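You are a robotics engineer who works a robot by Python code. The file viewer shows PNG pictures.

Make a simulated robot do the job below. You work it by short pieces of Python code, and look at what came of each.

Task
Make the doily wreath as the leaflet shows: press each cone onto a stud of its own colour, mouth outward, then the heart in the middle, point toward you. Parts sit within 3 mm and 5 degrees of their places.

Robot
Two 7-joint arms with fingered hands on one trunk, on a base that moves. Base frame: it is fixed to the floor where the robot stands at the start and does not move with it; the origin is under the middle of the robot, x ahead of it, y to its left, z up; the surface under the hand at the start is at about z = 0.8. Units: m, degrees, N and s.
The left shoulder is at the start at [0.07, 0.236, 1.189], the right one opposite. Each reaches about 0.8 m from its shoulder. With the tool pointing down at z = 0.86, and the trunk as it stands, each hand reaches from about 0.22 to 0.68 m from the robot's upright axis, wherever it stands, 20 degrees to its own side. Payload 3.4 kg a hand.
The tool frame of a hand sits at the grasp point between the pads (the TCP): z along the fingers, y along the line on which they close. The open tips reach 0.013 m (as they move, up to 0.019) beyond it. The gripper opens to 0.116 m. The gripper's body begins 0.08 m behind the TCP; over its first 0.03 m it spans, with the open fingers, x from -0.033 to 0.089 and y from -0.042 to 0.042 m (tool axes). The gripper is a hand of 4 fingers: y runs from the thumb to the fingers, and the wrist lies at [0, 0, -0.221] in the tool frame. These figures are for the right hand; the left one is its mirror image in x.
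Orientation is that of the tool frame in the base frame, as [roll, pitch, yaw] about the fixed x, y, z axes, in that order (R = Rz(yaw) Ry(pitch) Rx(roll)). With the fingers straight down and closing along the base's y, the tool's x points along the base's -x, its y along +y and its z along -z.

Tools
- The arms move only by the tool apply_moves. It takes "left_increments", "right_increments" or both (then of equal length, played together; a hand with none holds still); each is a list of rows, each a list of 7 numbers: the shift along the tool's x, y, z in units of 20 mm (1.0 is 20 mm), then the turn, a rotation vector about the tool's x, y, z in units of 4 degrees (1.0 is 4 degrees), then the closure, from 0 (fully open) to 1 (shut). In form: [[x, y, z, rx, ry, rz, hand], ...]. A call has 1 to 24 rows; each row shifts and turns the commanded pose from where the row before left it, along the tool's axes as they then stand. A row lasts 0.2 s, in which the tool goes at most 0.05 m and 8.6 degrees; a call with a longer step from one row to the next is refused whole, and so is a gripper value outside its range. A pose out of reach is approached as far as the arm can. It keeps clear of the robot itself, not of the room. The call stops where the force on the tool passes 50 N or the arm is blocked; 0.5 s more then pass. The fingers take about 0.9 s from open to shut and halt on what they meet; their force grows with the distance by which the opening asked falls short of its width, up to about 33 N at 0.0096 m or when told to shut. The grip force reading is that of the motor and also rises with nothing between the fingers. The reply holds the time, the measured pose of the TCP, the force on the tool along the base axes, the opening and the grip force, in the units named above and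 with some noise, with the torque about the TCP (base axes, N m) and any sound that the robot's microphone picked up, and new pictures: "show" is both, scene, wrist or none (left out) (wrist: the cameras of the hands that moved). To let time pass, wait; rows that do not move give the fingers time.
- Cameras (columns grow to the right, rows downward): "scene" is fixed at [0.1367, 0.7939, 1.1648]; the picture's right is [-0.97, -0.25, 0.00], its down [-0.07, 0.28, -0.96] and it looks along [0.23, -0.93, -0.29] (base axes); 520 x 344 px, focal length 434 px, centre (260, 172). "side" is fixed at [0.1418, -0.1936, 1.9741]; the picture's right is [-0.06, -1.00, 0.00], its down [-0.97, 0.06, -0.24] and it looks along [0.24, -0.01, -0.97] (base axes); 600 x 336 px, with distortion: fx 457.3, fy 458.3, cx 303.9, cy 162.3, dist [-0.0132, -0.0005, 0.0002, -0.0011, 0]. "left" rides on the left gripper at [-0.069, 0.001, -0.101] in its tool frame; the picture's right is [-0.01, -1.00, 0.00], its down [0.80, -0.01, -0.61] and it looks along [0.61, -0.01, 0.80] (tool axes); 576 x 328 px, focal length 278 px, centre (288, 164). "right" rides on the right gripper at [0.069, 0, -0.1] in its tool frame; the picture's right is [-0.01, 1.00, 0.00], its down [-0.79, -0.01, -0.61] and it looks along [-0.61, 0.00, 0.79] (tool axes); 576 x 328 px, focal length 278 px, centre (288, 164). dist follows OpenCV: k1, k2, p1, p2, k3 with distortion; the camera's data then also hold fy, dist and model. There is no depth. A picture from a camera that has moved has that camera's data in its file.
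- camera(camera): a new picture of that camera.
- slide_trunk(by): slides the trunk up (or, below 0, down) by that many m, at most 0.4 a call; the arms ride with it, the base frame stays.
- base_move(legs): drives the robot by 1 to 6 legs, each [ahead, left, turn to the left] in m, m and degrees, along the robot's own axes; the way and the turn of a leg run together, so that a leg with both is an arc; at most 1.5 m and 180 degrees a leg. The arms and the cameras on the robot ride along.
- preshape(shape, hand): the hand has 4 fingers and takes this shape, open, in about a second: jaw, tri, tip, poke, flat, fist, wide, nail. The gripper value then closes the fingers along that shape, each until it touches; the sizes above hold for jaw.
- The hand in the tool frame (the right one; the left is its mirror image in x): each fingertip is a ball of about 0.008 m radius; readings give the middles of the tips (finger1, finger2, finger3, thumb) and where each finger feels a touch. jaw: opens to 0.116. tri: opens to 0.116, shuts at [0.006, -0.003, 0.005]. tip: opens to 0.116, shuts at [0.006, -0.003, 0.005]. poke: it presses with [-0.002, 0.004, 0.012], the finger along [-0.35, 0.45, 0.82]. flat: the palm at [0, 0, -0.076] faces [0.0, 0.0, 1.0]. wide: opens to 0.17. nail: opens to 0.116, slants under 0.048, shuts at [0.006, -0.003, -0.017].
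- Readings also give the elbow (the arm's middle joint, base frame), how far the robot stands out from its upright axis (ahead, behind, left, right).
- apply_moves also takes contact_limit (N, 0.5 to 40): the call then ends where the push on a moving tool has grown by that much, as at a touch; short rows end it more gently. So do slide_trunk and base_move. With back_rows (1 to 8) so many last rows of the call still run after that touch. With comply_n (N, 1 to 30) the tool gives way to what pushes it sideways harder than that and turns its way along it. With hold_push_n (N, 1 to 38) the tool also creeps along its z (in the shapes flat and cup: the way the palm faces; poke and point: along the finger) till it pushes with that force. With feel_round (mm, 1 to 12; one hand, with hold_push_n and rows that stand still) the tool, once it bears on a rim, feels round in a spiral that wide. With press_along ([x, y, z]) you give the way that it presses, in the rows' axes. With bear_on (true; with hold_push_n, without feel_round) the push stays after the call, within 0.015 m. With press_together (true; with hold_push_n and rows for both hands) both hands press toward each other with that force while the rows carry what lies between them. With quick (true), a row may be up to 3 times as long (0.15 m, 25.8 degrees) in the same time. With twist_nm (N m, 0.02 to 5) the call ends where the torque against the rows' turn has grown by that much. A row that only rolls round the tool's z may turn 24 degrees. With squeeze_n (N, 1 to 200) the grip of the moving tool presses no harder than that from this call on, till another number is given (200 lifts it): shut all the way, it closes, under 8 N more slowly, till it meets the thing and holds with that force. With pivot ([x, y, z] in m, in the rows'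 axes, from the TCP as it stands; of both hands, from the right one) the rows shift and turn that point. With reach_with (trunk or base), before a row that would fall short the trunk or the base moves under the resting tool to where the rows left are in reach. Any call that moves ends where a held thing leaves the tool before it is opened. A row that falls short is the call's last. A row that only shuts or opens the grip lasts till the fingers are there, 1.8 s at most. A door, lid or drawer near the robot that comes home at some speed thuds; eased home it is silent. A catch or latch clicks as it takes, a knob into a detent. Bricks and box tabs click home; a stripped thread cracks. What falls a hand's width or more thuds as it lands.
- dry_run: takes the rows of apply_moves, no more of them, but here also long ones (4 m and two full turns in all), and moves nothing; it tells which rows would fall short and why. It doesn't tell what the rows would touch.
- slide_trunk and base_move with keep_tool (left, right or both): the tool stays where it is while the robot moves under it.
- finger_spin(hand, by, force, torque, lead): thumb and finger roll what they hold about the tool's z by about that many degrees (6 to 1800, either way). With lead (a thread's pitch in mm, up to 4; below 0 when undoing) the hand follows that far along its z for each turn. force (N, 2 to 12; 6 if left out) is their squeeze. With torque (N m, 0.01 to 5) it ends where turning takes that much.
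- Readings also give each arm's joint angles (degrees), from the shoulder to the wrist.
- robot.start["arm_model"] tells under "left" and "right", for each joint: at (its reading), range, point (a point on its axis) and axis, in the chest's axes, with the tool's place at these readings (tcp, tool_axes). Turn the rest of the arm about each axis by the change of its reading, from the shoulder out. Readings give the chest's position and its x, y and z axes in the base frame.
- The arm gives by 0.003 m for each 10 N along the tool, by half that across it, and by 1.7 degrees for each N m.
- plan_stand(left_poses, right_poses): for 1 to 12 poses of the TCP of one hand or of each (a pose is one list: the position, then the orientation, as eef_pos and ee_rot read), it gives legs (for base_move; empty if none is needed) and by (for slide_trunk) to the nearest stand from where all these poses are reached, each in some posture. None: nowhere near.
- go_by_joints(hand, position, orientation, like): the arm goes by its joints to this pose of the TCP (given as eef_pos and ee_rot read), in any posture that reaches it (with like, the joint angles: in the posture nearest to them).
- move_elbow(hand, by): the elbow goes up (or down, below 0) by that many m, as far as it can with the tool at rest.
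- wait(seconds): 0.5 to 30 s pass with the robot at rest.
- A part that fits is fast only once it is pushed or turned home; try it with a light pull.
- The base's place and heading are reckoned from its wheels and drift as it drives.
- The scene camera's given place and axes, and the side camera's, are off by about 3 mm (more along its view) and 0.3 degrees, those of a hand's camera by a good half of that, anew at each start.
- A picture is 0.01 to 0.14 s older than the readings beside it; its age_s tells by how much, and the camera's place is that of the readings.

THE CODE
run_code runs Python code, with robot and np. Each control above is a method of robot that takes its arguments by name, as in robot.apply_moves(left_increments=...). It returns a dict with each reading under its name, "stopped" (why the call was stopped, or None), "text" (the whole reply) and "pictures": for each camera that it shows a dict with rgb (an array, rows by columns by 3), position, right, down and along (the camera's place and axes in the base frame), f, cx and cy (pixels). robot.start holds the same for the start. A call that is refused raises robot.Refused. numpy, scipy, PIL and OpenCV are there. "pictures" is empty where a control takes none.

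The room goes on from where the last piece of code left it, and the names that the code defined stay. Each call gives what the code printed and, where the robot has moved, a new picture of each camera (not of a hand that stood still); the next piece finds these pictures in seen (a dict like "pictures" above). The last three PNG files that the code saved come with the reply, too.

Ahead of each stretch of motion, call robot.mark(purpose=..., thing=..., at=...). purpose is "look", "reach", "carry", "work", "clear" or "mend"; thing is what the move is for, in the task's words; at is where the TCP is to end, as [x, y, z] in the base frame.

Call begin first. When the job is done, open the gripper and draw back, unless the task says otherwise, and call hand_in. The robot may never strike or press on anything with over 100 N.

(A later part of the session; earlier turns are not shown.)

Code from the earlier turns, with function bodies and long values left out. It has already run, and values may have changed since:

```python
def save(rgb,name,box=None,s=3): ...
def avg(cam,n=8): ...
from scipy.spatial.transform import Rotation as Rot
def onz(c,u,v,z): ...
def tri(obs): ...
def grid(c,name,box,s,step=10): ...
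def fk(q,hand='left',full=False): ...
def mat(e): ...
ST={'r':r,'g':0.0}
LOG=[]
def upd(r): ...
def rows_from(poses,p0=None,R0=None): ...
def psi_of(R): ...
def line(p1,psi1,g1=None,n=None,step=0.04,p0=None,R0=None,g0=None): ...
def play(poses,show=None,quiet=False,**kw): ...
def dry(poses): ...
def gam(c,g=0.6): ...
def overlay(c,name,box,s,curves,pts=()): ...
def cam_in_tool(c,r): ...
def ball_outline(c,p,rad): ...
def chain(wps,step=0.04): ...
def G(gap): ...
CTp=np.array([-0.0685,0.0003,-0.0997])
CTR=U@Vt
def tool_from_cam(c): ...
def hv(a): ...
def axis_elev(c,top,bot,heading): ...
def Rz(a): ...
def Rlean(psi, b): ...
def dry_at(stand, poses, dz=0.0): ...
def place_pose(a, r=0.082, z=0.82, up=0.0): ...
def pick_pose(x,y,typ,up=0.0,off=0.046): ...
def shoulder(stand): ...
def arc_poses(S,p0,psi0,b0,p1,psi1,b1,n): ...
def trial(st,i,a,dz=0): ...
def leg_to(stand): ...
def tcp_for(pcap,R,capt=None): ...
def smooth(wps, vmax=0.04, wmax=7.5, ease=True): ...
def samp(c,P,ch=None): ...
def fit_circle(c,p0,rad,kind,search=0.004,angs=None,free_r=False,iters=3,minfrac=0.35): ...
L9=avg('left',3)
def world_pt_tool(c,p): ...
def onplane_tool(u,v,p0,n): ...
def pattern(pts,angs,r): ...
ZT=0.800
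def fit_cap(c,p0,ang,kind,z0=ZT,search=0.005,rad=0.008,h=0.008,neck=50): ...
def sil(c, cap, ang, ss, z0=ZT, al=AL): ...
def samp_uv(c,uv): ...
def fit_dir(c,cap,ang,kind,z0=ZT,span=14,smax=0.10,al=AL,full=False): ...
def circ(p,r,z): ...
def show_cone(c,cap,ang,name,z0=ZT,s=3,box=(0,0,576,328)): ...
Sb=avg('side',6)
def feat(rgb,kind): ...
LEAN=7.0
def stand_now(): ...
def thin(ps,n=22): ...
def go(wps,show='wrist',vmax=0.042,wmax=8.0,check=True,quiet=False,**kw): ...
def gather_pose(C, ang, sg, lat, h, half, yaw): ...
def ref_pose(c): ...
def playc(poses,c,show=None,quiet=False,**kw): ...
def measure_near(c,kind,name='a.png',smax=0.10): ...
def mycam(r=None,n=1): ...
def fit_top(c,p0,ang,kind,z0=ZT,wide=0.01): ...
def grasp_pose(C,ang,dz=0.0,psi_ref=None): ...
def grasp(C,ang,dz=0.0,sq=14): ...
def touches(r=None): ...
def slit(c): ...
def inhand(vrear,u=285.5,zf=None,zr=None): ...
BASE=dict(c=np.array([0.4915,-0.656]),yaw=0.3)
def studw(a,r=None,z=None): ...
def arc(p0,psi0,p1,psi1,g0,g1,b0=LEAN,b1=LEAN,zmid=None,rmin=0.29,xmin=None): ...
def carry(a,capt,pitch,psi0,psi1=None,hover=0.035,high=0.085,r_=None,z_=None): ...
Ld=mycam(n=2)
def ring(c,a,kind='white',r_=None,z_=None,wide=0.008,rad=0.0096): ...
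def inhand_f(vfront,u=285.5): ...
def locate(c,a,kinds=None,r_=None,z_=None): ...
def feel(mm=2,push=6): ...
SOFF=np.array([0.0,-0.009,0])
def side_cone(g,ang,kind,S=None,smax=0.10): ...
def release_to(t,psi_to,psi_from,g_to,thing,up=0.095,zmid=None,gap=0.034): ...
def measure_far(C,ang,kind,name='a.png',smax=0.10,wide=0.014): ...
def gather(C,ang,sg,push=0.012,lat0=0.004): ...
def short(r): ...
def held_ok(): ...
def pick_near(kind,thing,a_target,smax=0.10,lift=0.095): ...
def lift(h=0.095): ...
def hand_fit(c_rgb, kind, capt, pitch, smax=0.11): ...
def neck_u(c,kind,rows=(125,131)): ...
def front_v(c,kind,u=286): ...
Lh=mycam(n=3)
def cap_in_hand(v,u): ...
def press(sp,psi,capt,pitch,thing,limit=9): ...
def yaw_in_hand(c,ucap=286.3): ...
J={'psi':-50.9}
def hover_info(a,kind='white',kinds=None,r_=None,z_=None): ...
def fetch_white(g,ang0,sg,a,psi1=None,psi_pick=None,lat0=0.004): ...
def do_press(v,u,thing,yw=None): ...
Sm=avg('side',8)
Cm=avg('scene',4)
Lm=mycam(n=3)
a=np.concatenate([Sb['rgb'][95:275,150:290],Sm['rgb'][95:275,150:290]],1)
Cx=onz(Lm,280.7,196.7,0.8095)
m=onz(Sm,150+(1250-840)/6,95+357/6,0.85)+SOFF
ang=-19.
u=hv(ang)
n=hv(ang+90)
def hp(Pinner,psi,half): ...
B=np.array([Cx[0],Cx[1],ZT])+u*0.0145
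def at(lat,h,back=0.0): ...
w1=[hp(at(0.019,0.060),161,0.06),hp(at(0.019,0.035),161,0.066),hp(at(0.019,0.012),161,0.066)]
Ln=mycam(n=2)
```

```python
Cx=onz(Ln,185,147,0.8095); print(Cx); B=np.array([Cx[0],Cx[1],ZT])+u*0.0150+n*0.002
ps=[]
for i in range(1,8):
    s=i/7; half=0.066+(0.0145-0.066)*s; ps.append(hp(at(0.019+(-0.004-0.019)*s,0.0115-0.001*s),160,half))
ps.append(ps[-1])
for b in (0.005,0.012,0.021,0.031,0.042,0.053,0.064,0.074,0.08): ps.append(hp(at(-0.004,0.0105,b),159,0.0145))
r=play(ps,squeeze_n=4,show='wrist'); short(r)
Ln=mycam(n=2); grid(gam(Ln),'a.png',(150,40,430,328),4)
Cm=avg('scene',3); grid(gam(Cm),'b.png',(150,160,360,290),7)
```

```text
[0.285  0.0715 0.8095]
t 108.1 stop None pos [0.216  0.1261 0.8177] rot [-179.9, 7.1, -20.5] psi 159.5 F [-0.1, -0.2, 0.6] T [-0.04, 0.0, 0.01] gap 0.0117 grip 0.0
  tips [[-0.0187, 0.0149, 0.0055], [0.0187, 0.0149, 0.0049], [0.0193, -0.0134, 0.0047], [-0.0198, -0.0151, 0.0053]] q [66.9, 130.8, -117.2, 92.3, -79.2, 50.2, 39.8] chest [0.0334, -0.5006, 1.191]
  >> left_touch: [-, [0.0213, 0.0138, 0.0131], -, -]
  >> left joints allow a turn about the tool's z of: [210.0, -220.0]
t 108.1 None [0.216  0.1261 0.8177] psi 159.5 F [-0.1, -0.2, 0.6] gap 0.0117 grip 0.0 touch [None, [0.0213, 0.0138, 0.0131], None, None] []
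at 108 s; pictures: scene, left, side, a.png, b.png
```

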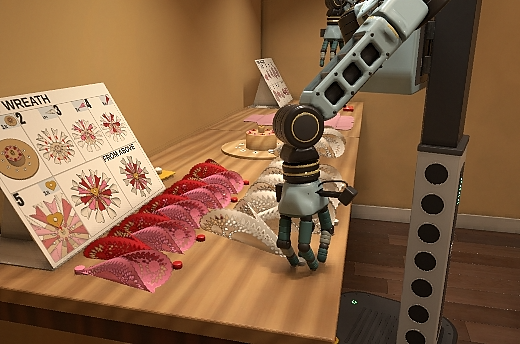

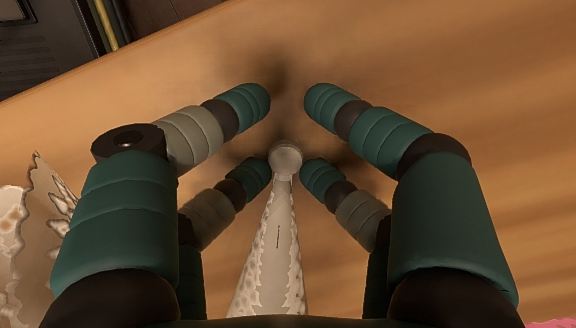

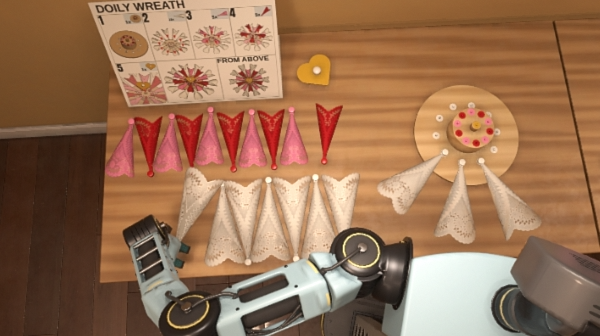

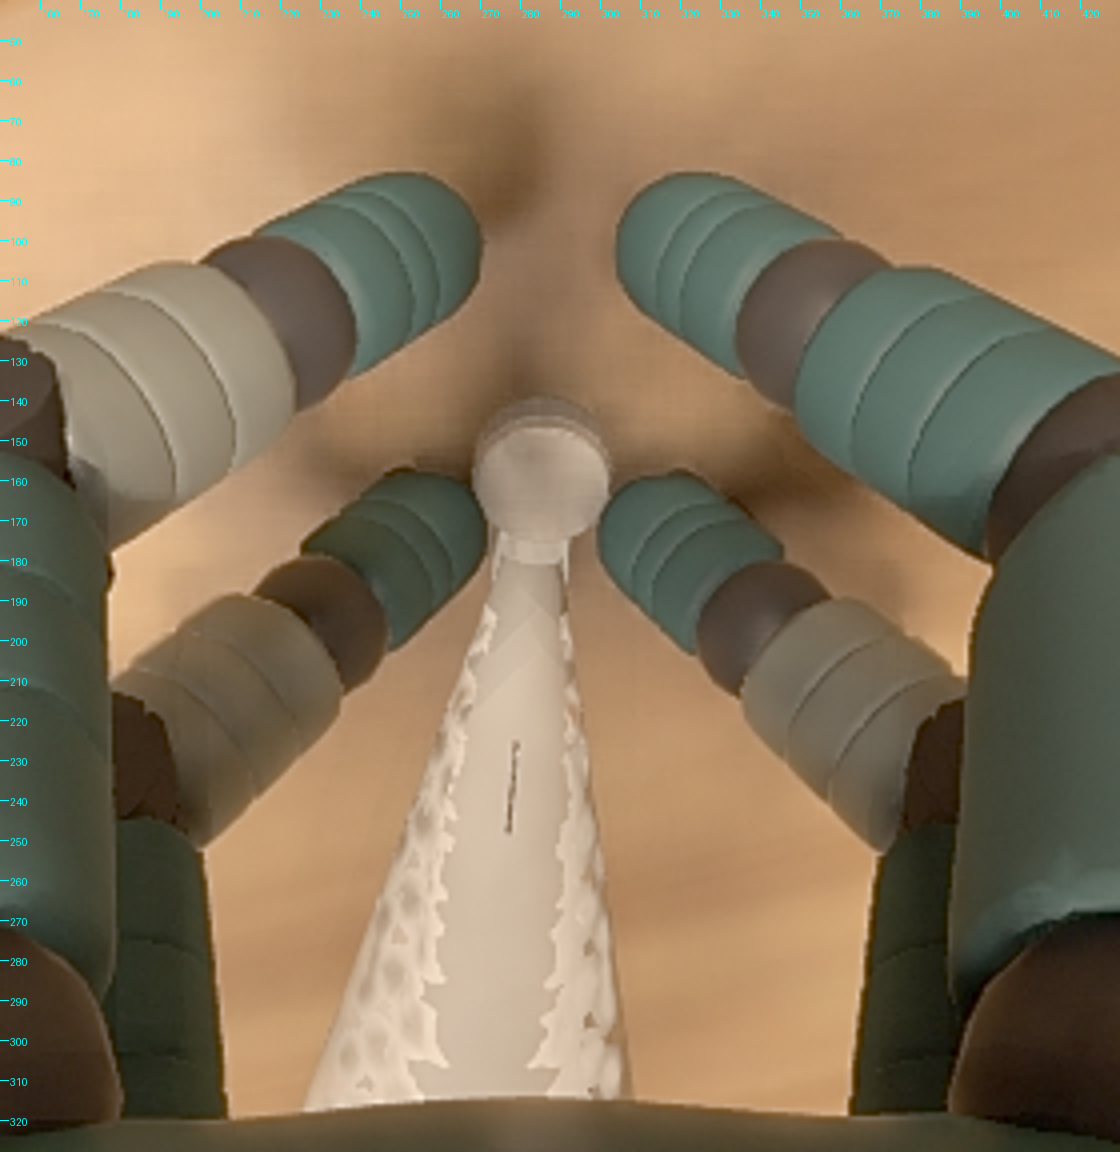

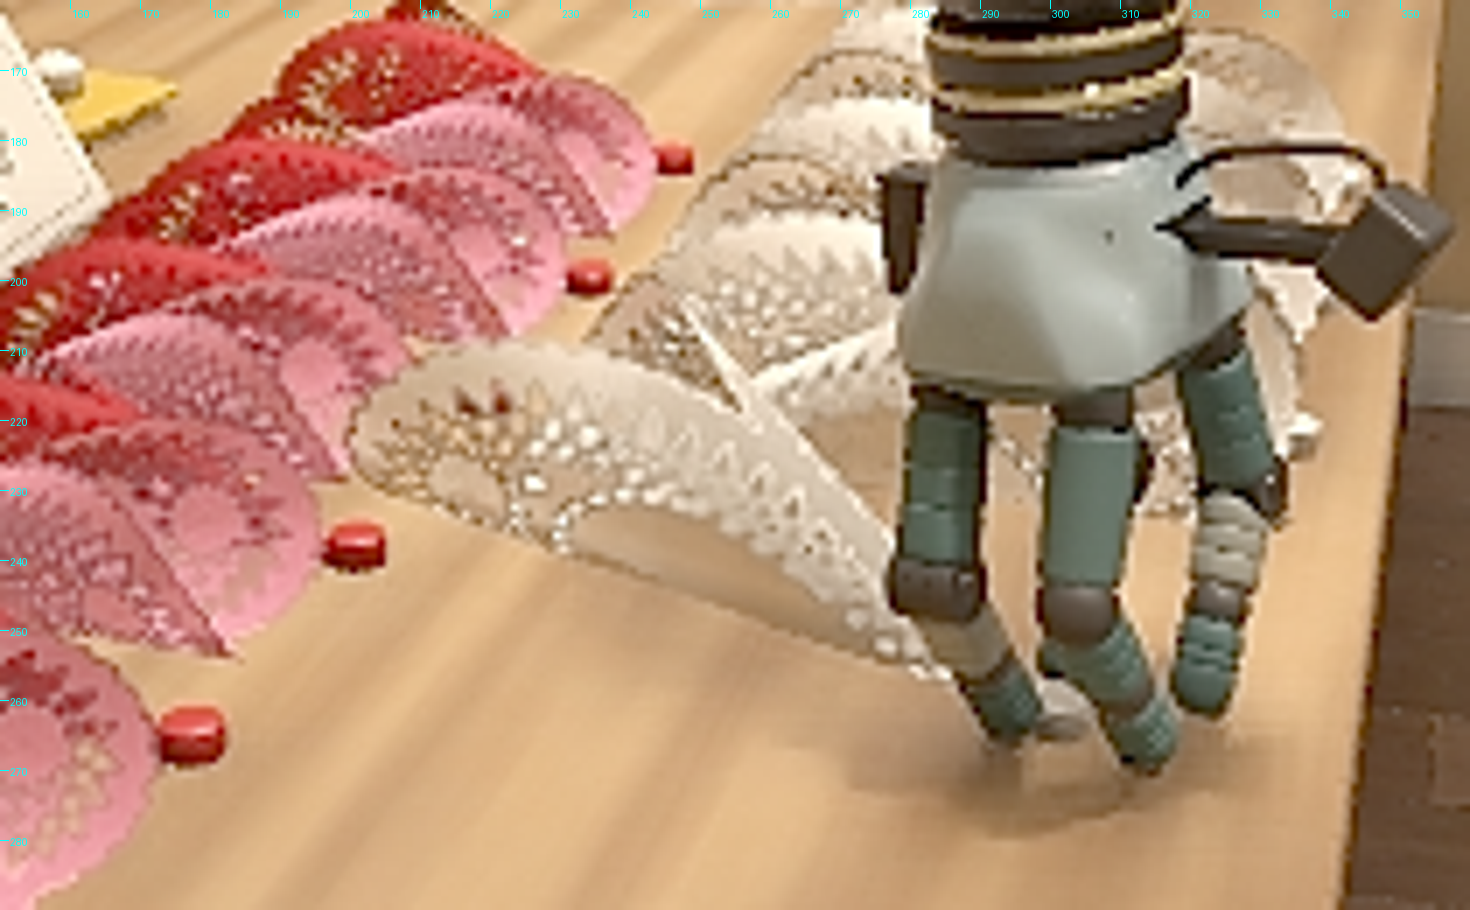

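```python
for r_ in LOG:
    P,Q=fk(r_['left_joint angles']); A=np.array(r_['chest axes']); A=A if A[1,0]<0 or True else A.T
    ch=np.array(r_['chest position']); e=np.array(r_['left_eef_pos'])
    d1=ch+A@P-e; d2=ch+A.T@P-e; d=d1 if np.linalg.norm(d1)<np.linalg.norm(d2) else d2
    c=r_['pictures'].get('left'); dc=(tool_from_cam(c)[0]-e)*1000 if c else ''
    print(r_['time'],e,'fk-eef',np.round(d*1000,1),'cam-eef',np.round(dc,1) if c else '','rz',r_['right_eef_pos'][2],'chest',ch[2])
```

```text
4.3 [0.3936 0.258  0.9411] fk-eef [-1.7  0.9  1.8] cam-eef  rz 1.0888 chest 1.1888
7.5 [0.3712 0.2628 0.8393] fk-eef [-0.6  0.8  1.1] cam-eef  rz 1.0888 chest 1.1892
8.9 [0.3719 0.3016 0.8368] fk-eef [-1.6  1.1  0.6] cam-eef  rz 1.0889 chest 1.1892
11.9 [0.3714 0.2983 0.8112] fk-eef [-0.4  1.   1.7] cam-eef  rz 1.0888 chest 1.1892
14.0 [0.3735 0.29   0.8127] fk-eef [-2.1 -0.1  1.3] cam-eef  rz 1.0889 chest 1.1892
15.4 [0.3584 0.2878 0.8149] fk-eef [-1.4  0.6  1. ] cam-eef [ 1.7  1.1 -2.1] rz 1.0889 chest 1.1892
16.5 [0.36   0.2881 0.8137] fk-eef [-2.8  0.3  1.3] cam-eef [ 0.3  0.2 -0.4] rz 1.0887 chest 1.1892
18.5 [0.3796 0.2795 0.9252] fk-eef [-1.9 -0.4  1.2] cam-eef [ 0.2 -1.8 -0.3] rz 1.0888 chest 1.1892
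23.9 [ 0.3942 -0.6227  0.8925] fk-eef [-1.3  2.5 -1.3] cam-eef [ 1.   1.6 -2.2] rz 1.0889 chest 1.1874
25.2 [ 0.396  -0.6236  0.8482] fk-eef [-0.3  1.3  1.4] cam-eef [ 0.8 -1.5  0.4] rz 1.0888 chest 1.1874
27.9 [ 0.3957 -0.6252  0.8242] fk-eef [-1.2  1.3  0.3] cam-eef [-0.  -0.8 -0.7] rz 1.0888 chest 1.1873
30.9 [ 0.3967 -0.6256  0.8948] fk-eef [-1.4  1.9  0. ] cam-eef [-0.7 -0.1 -1.1] rz 1.0887 chest 1.1873
34.5 [ 0.4813 -0.117   0.9127] fk-eef [-3.5  0.9 -0.8] cam-eef  rz 1.0882 chest 1.186
37.9 [0.2129 0.2541 0.8892] fk-eef [-0.9  1.4 -0.8] cam-eef [ 1.4 -2.  -0.6] rz 1.0886 chest 1.1881
42.3 [0.2131 0.2251 0.8196] fk-eef [-2.3  1.4 -0.5] cam-eef [-0.2 -0.9 -0.3] rz 1.0887 chest 1.1885
44.2 [0.2117 0.2232 0.8176] fk-eef [-1.8  3.5 -0. ] cam-eef [-0.5  1.  -0.2] rz 1.0886 chest 1.1885
45.8 [0.2116 0.2237 0.9116] fk-eef [-2.   2.8 -0.3] cam-eef [-0.4 -0.  -0.8] rz 1.0887 chest 1.1885
49.5 [ 0.451  -0.2492  0.9099] fk-eef [-3.4  1.6  0.8] cam-eef  rz 1.0879 chest 1.1901
53.6 [ 0.4005 -0.6856  0.8592] fk-eef [-1.4  1.3  1.3] cam-eef [ 0.2 -1.1 -0.7] rz 1.0881 chest 1.1884
56.1 [ 0.3967 -0.687   0.8308] fk-eef [-1.6  2.1 -0.7] cam-eef [ 0.8 -0.  -1.6] rz 1.0881 chest 1.1883
59.4 [ 0.3962 -0.6881  0.8265] fk-eef [-0.3  2.5  0.8] cam-eef [ 1.2  0.8 -2. ] rz 1.088 chest 1.1882
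61.4 [ 0.3963 -0.6864  0.8559] fk-eef [0.1 1.4 1.3] cam-eef  rz 1.0881 chest 1.1884
65.6 [ 0.4532 -0.2556  0.915 ] fk-eef [-3.8  0.5  0.6] cam-eef  rz 1.0889 chest 1.1891
68.7 [0.3669 0.179  0.8915] fk-eef [-2.5  1.4 -0.1] cam-eef [-0.2 -1.9 -0.7] rz 1.0888 chest 1.1904
72.3 [0.3672 0.1579 0.8187] fk-eef [-2.3 -0.6 -1.4] cam-eef [ 0.1 -1.5 -1.3] rz 1.0887 chest 1.1868
74.8 [0.3701 0.1543 0.8179] fk-eef [-2.8  0.9 -1.1] cam-eef [ 0.7 -0.7  0. ] rz 1.0886 chest 1.1868
76.4 [0.372  0.1536 0.9113] fk-eef [-3.8  2.8 -0.7] cam-eef [-2.6  0.9 -0.4] rz 1.0888 chest 1.1887
81.5 [ 0.426  -0.5785  0.8596] fk-eef [-0.8  0.4  2.4] cam-eef [ 3.  -0.3  1.3] rz 1.0873 chest 1.1882
84.6 [ 0.4308 -0.5781  0.8278] fk-eef [-2.7 -0.6 -0. ] cam-eef [ 0.8 -0.7 -2. ] rz 1.0871 chest 1.1882
87.1 [ 0.4314 -0.5767  0.8547] fk-eef [-2.1  0.3  0.7] cam-eef  rz 1.0872 chest 1.1882
90.6 [ 0.439  -0.2051  0.9128] fk-eef [-1.1  1.6  0. ] cam-eef  rz 1.0876 chest 1.1878
94.8 [0.2127 0.1227 0.8877] fk-eef [-1.9  1.1  1. ] cam-eef [-0.3 -2.9 -0.2] rz 1.0889 chest 1.1903
98.3 [0.211  0.0987 0.8217] fk-eef [-1.6  0.8 -1. ] cam-eef [-0.2 -2.2 -0. ] rz 1.0889 chest 1.1862
100.5 [0.2083 0.098  0.8181] fk-eef [-0.4 -0.2 -1.3] cam-eef [ 0.9 -0.7 -1.3] rz 1.0887 chest 1.1862
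102.0 [0.2083 0.0979 0.8803] fk-eef [-0.8  1.8  0.3] cam-eef [ 0.8 -0.9  0. ] rz 1.0891 chest 1.1895
104.1 [0.2965 0.119  0.8209] fk-eef [-1.5  1.8 -1.8] cam-eef [-0.9 -1.7 -1.9] rz 1.0888 chest 1.1891
108.1 [0.216  0.1261 0.8177] fk-eef [-0.5  0.8 -1.1] cam-eef [ 0.7 -1.7 -1.7] rz 1.0889 chest 1.191
at 108 s; pictures: none, as the robot has not moved
```

```python
def fused(r):
    e=np.array(r['left_eef_pos'],float); P,Q=fk(r['left_joint angles']); A=np.array(r['chest axes']); ch=np.array(r['chest position'])
    d1=ch+A@P-e; d2=ch+A.T@P-e; d=d1 if np.linalg.norm(d1)<np.linalg.norm(d2) else d2
    zs=[e[2],e[2]+d[2]-0.0001]; c=r['pictures'].get('left') if r.get('pictures') else None
    if c is not None: zs.append(tool_from_cam(c)[0][2]+0.0008)
    e[2]=np.mean(zs); return e
def cur():
    r=ST['r']; return fused(r),mat(r['left_ee_rot'])
def mycam(r=None,n=1):
    p,R=cur()
    rgb=np.mean([robot.camera(camera='left')['pictures']['left']['rgb'].astype(float) for _ in range(n)],0)
    return dict(position=p+R@CTp,right=R@CTR[:,0],down=R@CTR[:,1],along=R@CTR[:,2],f=278.2,cx=288.,cy=164.,rgb=rgb)
LEAN=9.0; ZTT=0.8008
def grasp_pose(C,ang,dz=0.0,psi_ref=None):
    psi=ang+180; pr=psi_of(cur()[1]) if psi_ref is None else psi_ref; psi=(psi-pr+180)%360-180+pr
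    R=Rlean(psi,LEAN); P=np.array([C[0],C[1],ZTT+0.0110+dz])+hv(ang)*0.0362
    return P-R@np.array([0.019,0.0005,0.005]),R,psi
def grasp(C,ang,dz=0.0,sq=6):
    t,R,psi=grasp_pose(C,ang,dz); p,Q=cur()
    n=max(1,int(np.ceil(np.linalg.norm(t-p)/0.007)),int(np.ceil(np.degrees(Rot.from_matrix(Q.T@R).magnitude())/4)))
    ps=line(t,R,ST['g'],n=n)+[(t,R,1.0),(t,R,1.0)]
    r=play(ps,squeeze_n=sq,show='wrist',quiet=True); short(r); print('  fused',cur()[0],'aim',t); return r
Ln=mycam(n=2); g=onz(Ln,285.5,161,0.8088); f=fit_top(Ln,g,-24,'white',z0=ZTT,wide=0.004); d=fit_dir(Ln,f['p'],-24,'white',z0=ZTT); print(f,d)
C,ang=f['p'],d[0]; t,Rg,psi=grasp_pose(C,ang); p,R=cur(); print(t,psi)
robot.mark(purpose='mend',thing='white cone',at=list(map(float,t)))
ps=[(p+[0,0,0.002],R,G(0.031))]+line(t+[0,0,0.001],Rg,G(0.031),n=4,p0=p+[0,0,0.002],R0=R,g0=G(0.031))
r=play(ps,show='wrist',quiet=True); short(r)
c=mycam(n=2); C,ang,fr=measure_near(c,'white'); print(grasp_pose(C,ang)[0],cur()[0])
```

```text
{'p': array([0.2257, 0.1217, 0.8088]), 'frac': 1.0} (np.float64(-26.375), 0.2962396770101339)
[0.2423 0.114  0.8197] 153.625
t 109.5 None [0.2422 0.1135 0.8199] psi 153.6 F [-0.3, 0.6, -1.1] gap 0.0292 grip 0.0 touch [None, None, None, None] []
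cap [0.2264 0.1212 0.808 ] frac 1.00 dir (np.float64(333.475), 0.2710138570305898) in tool [-0.0155  0.0002  0.0146] psi 153.60000000000002
[0.2429 0.1135 0.8197] [0.2422 0.1135 0.82  ]
at 109 s; pictures: scene, left, side, a.png
```

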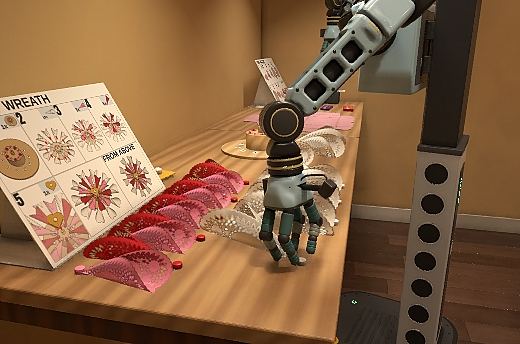

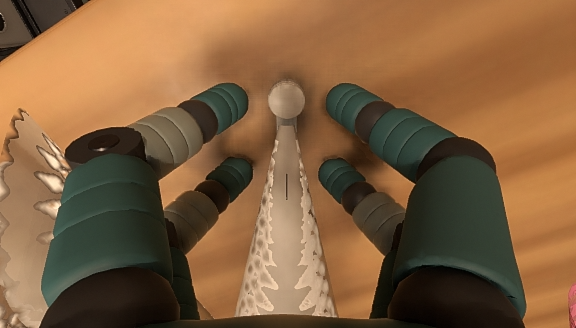

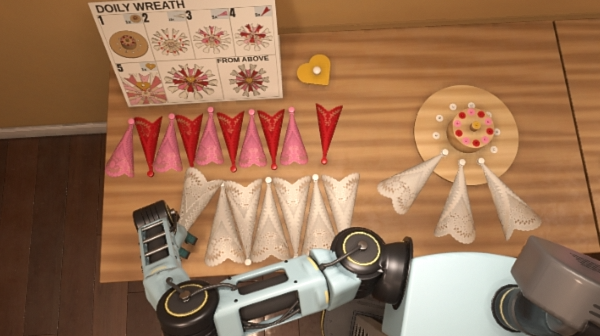

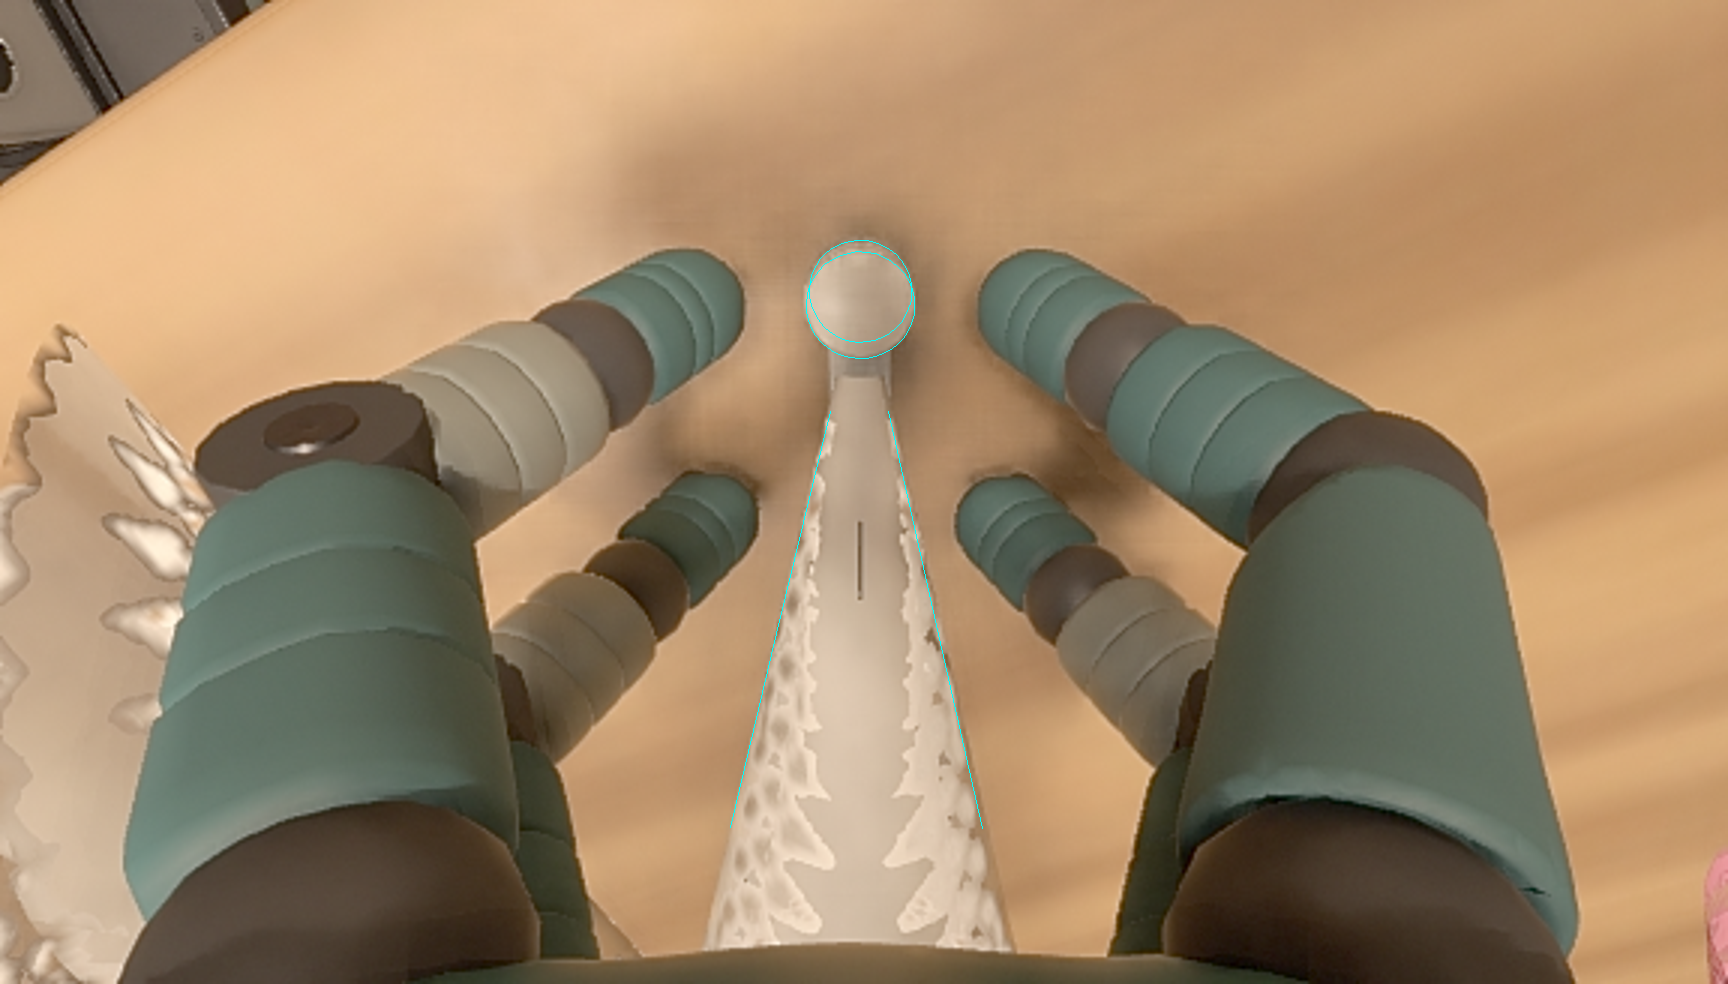

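```python
ZT=ZTT; STN=0.038
def grasp_pose(C,ang,dz=0.0,psi_ref=None):
    psi=ang+180; pr=psi_of(cur()[1]) if psi_ref is None else psi_ref; psi=(psi-pr+180)%360-180+pr
    R=Rlean(psi,LEAN); P=np.array([C[0],C[1],ZTT+0.0110+dz])+hv(ang)*STN
    return P-R@np.array([0.019,0.0005,0.005]),R,psi
r=grasp(C,ang); print(r['left_fingertips'])
grid(gam(r['pictures']['left']),'a.png',(200,60,380,240),5)
robot.mark(purpose='carry',thing='white cone',at=list(map(float,studw(234))))
p,R=cur()
r=play([(p+[0,0,h],R,1.0) for h in (0.003,0.008,0.015)],show='wrist',quiet=True); short(r); print(r['left_fingertips'])
grid(gam(r['pictures']['left']),'b.png',(200,60,380,240),5)
```

```text
t 111.6 None [0.2459 0.1138 0.8211] psi 153.5 F [-0.1, -0.5, -0.4] gap 0.004 grip 6.2 touch [None, [0.0193, 0.0098, 0.0037], [0.0195, -0.0101, 0.0045], None] []
  fused [0.2459 0.1138 0.8212] aim [0.2445 0.1127 0.8197]
[[-0.019, 0.0078, 0.0037], [0.0197, 0.0167, 0.0045], [0.0195, -0.0171, 0.0035], [-0.0186, -0.004, 0.0033]]
t 112.4 stopped in row 2 (left hand): the held thing left the tool; the commanded pose is now the measured one [0.2454 0.1138 0.8207] psi 153.6 F [0.2, -1.2, -0.3] gap 0.0046 grip 6.4 touch [None, [0.0201, 0.0102, 0.0039], [0.0198, -0.0119, 0.0042], None] []
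[[-0.0189, 0.007, 0.004], [0.0191, 0.0149, 0.004], [0.0195, -0.0171, 0.0035], [-0.0186, -0.004, 0.0033]]
at 112 s; pictures: scene, left, side, a.png, b.png
```

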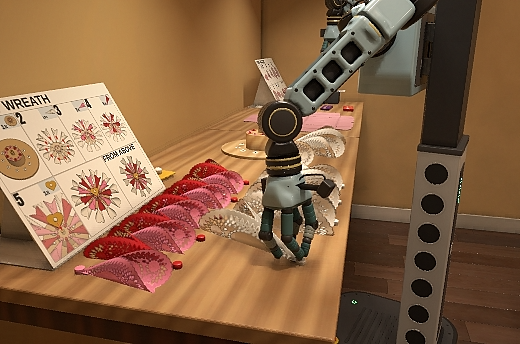

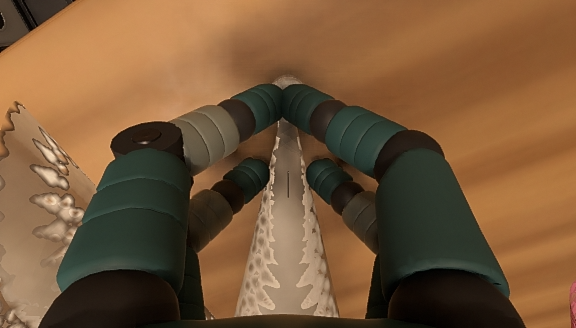

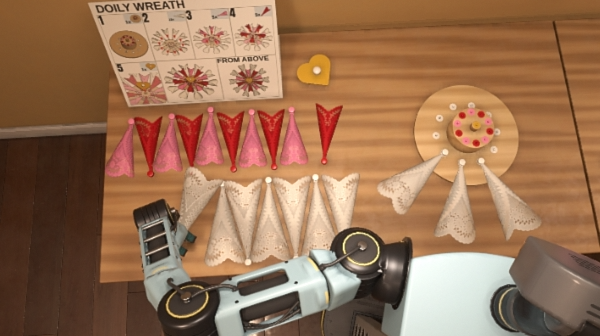

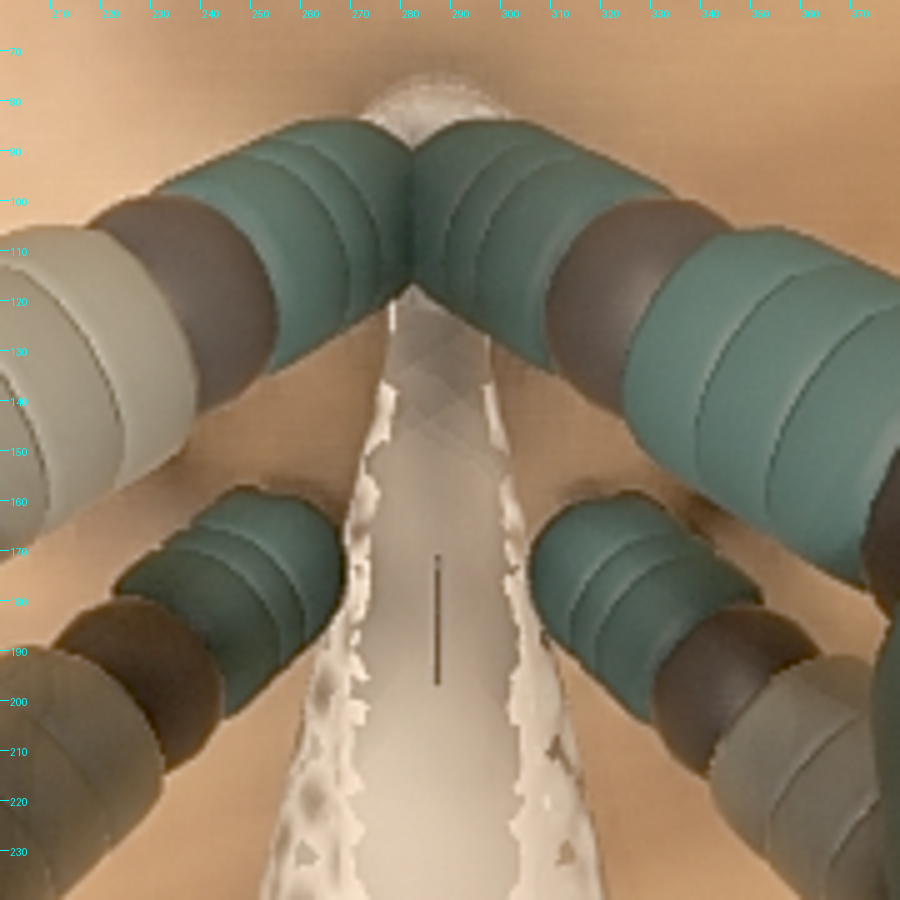

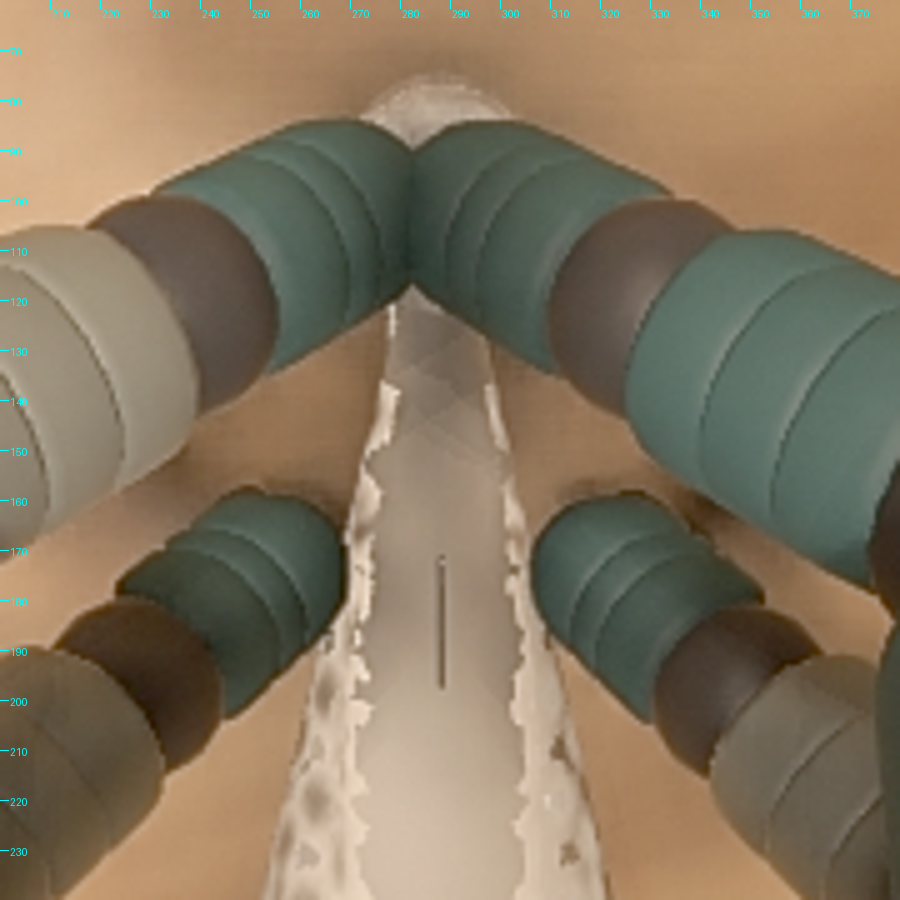

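```python
p,R=cur()
r=play([(p+[0,0,h],R,1.0) for h in (0.003,0.008,0.015)],show='wrist',quiet=True); short(r); print(r['left_fingertips'])
grid(gam(r['pictures']['left']),'b.png',(200,60,380,240),5)
Cm=avg('scene',3); grid(gam(Cm),'c.png',(180,180,340,280),8)
```

```text
t 113.5 None [0.2454 0.1135 0.8355] psi 153.5 F [-0.5, 0.0, -0.3] gap 0.0046 grip 6.3 touch [None, [0.0199, 0.0095, 0.0045], [0.0201, -0.0121, 0.0034], None] []
[[-0.0189, 0.007, 0.004], [0.0191, 0.0149, 0.004], [0.0195, -0.0171, 0.0035], [-0.0186, -0.004, 0.0033]]
at 113 s; pictures: scene, left, side, b.png, c.png
```

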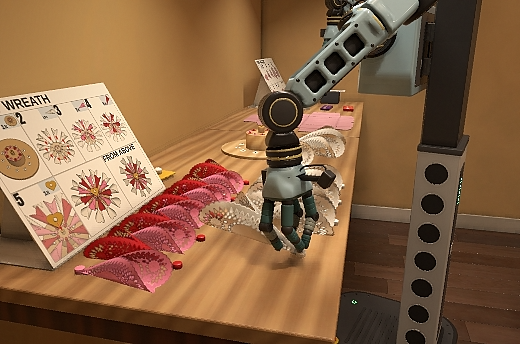

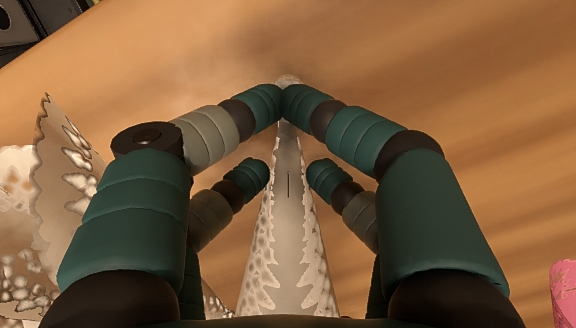

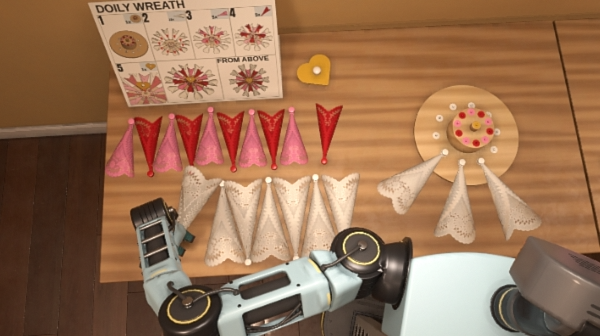

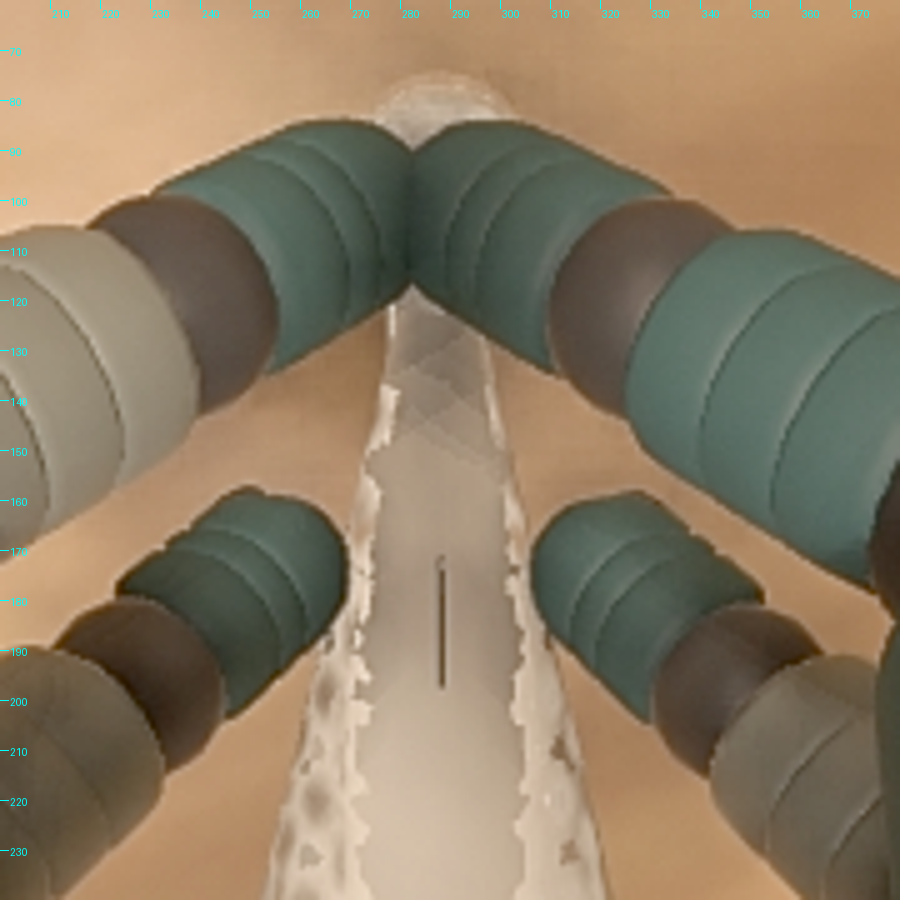

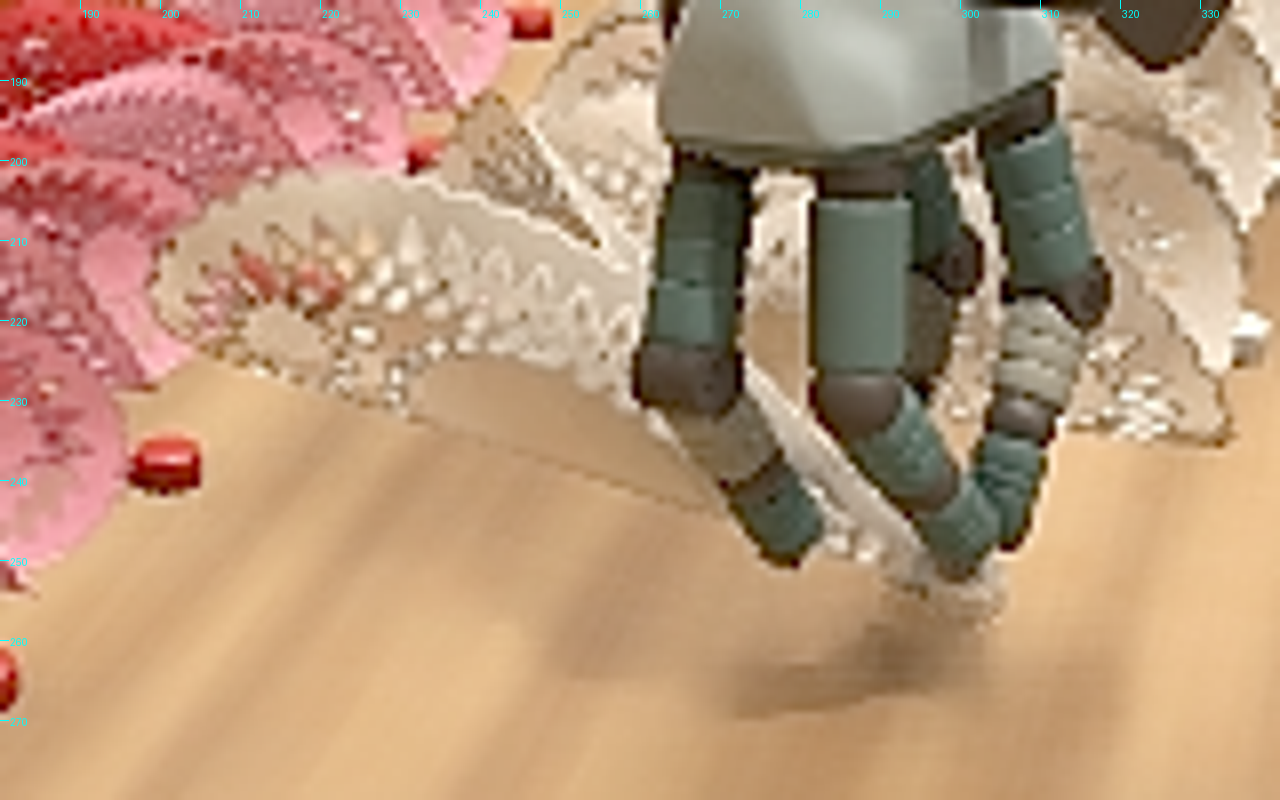

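```python
J['hz']=0.8210-ZT
def cap_in_hand(v,u):
    T_=touches()
    if T_[0] is not None or T_[3] is not None:
        zf=np.mean([t[2] for t in (T_[0],T_[3]) if t is not None]); zf=0.5*zf+0.5*0.0128; pit=7.5
        n=Rlean(0,pit).T@np.array([0,0,1.]); p0=np.array([-0.017,0,zf-0.0002])-0.008*n; pl=pit
    else:
        pl=LEAN; n=Rlean(0,pl).T@np.array([0,0,1.]); p0=-J['hz']*n; pit=7.7
    ux=Rlean(0,pl).T@np.array([-1.,0,0]); b=onplane_tool(u,v,p0,n)
    return b+0.0085*ux,pit
def go(wps,show='wrist',vmax=0.042,wmax=8.0,check=True,quiet=False,**kw):
    ps=smooth(wps,vmax=vmax,wmax=wmax)
    if check:
        t=dry(thin(ps,24))
        if 'every row is in reach' not in t: print('DRY:',t); raise RuntimeError('out of reach')
    k=int(np.ceil(len(ps)/24)); parts=np.array_split(np.arange(len(ps)),k); p0,R0=cur()
    for j,ix in enumerate(parts):
        seg=[ps[i] for i in ix]; rows=rows_from(seg,p0,R0); a=dict(kw)
        if j==k-1 and show: a['show']=show
        r=upd(robot.apply_moves(left_increments=rows,**a)); ST['g']=seg[-1][2]; LOG.append(r)
        p0,R0=seg[-1][:2]
        if r['stopped']:
            short(r)
            if 'held thing left' in r['stopped'] and held_ok():
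                p,R=cur(); i=int(np.argmin([np.linalg.norm(q[0]-p)+0.3*Rot.from_matrix(R.T@q[1]).magnitude() for q in ps]))
                return go(ps[min(i+1,len(ps)-1):],show=show,vmax=vmax,wmax=wmax,check=False,quiet=quiet,**kw)
            raise RuntimeError('stopped')
    if not quiet: print(len(ps),'rows',end=' '); short(r)
    return r
def carry(a,capt,pitch,psi0,psi1=None,hover=0.035,high=0.085,r_=None,z_=None,zup=0.915):
    psi1=a-180+BASE['yaw'] if psi1 is None else psi1; Rp=Rlean(psi1,pitch); sp=studw(a,r_,z_)
    top=tcp_for(sp+[0,0,high],Rp,capt); p,R=cur(); pre=[]
    if p[2]<zup-0.01:
        pre=[(np.array([p[0],p[1],zup-0.025]),R,1.0)]; p=np.array([p[0],p[1],zup])
    wps=pre+arc(p,psi0,top,psi1,1.0,1.0,b1=pitch)+[(tcp_for(sp+[0,0,hover],Rp,capt),Rp,1.0)]
    return go(wps)
capt,pit=cap_in_hand(74.3,287.8); print(capt,pit)
def yaw_in_hand(c,ucap=286.3):
    u,v0,v1=slit(c); n=Rlean(0,8).T@np.array([0,0,1.])
    a=onplane_tool(u,(v0+v1)/2,np.array([-0.016,0,0.0215])+0.0215*n,n); b=onplane_tool(ucap,78,np.array([-0.016,0,0.0215]),n)
    return float(-np.degrees(np.arctan2(a[1]-b[1],0.0455))),(round(float(u),1),int(v0),int(v1))
yw=yaw_in_hand(mycam(),287.8); print(yw)
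J['psi0']=54; J['psi']=54-yw[0]+BASE['yaw']
carry(234,capt,pit,153.5,psi1=J['psi'])
hover_info(234)
```

```text
[-0.0161 -0.0001  0.023 ] 7.7
(0.6792405218961942, (288.2, 174, 198))
29 rows t 121.5 None [ 0.4318 -0.7395  0.8642] psi 53.5 F [0.1, 0.6, 0.7] gap 0.0045 grip 6.3 touch [None, [0.0195, 0.0085, 0.0034], [0.0203, -0.0127, 0.0049], None] []
   ring 198 (array([ 0.4106, -0.6809,  0.8078]), 0.65, 0.13)
   ring 234 (array([ 0.4411, -0.7223,  0.8078]), 0.6, 0.14)
   ring 270 (array([ 0.4903, -0.7381,  0.8078]), 1.0, 0.19)
   pattern [ 0.4894 -0.6551  0.3109] [-0.3   0.21 -0.08  0.03  0.38 -0.24]
yaw in hand (2.088914892119151, (289.2, 182, 199))
at 122 s; pictures: scene, left, side, c.png
```

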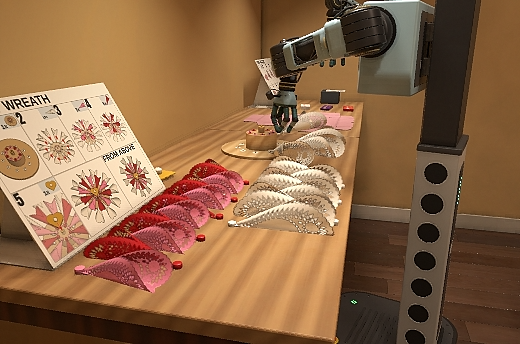

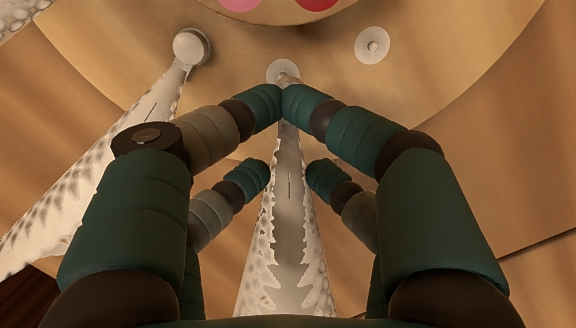

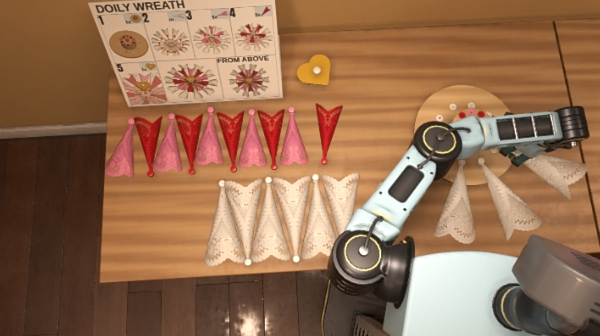

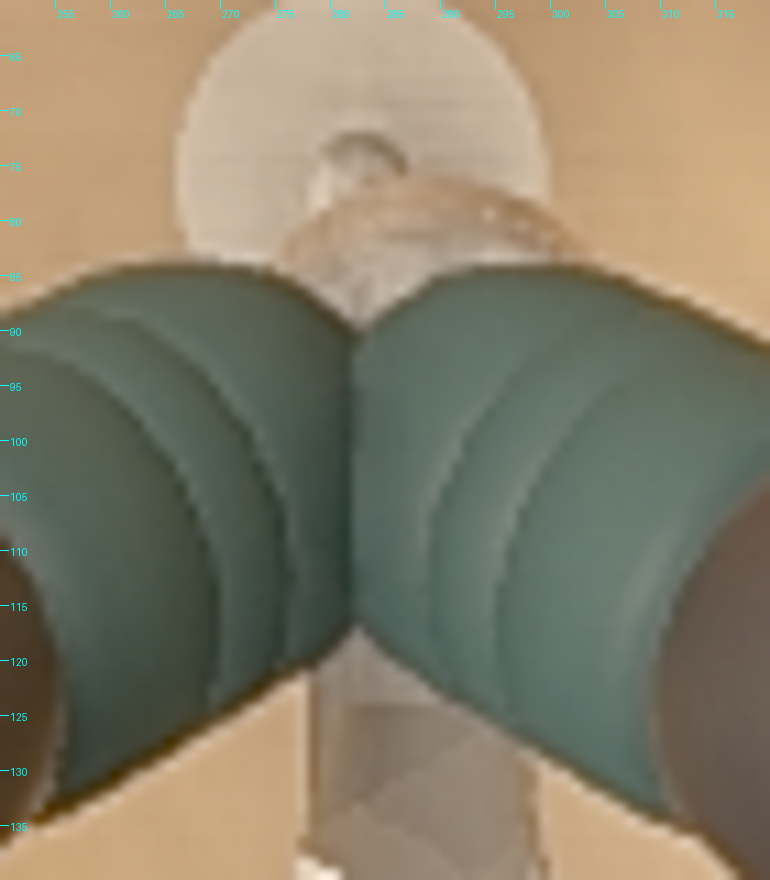

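```python
do_press(75.7,289.3,'white cone')
grid(gam(ST['r']['pictures']['left']),'a.png',(130,0,450,240),4,20)
```

```text
capt [-0.0155 -0.0008  0.0229] 7.7 yaw 0.39973512770239383
t 124.5 None [ 0.4313 -0.7369  0.8284] psi 54.1 F [1.0, 1.3, 6.9] gap 0.0045 grip 6.1 touch [None, [0.0196, 0.0098, 0.0043], [0.0199, -0.0101, 0.0039], None] ['heard: snap']
   cap-stud mm [ 1.7373 -0.1738  0.8188]
at 125 s; pictures: scene, left, side, a.png
```

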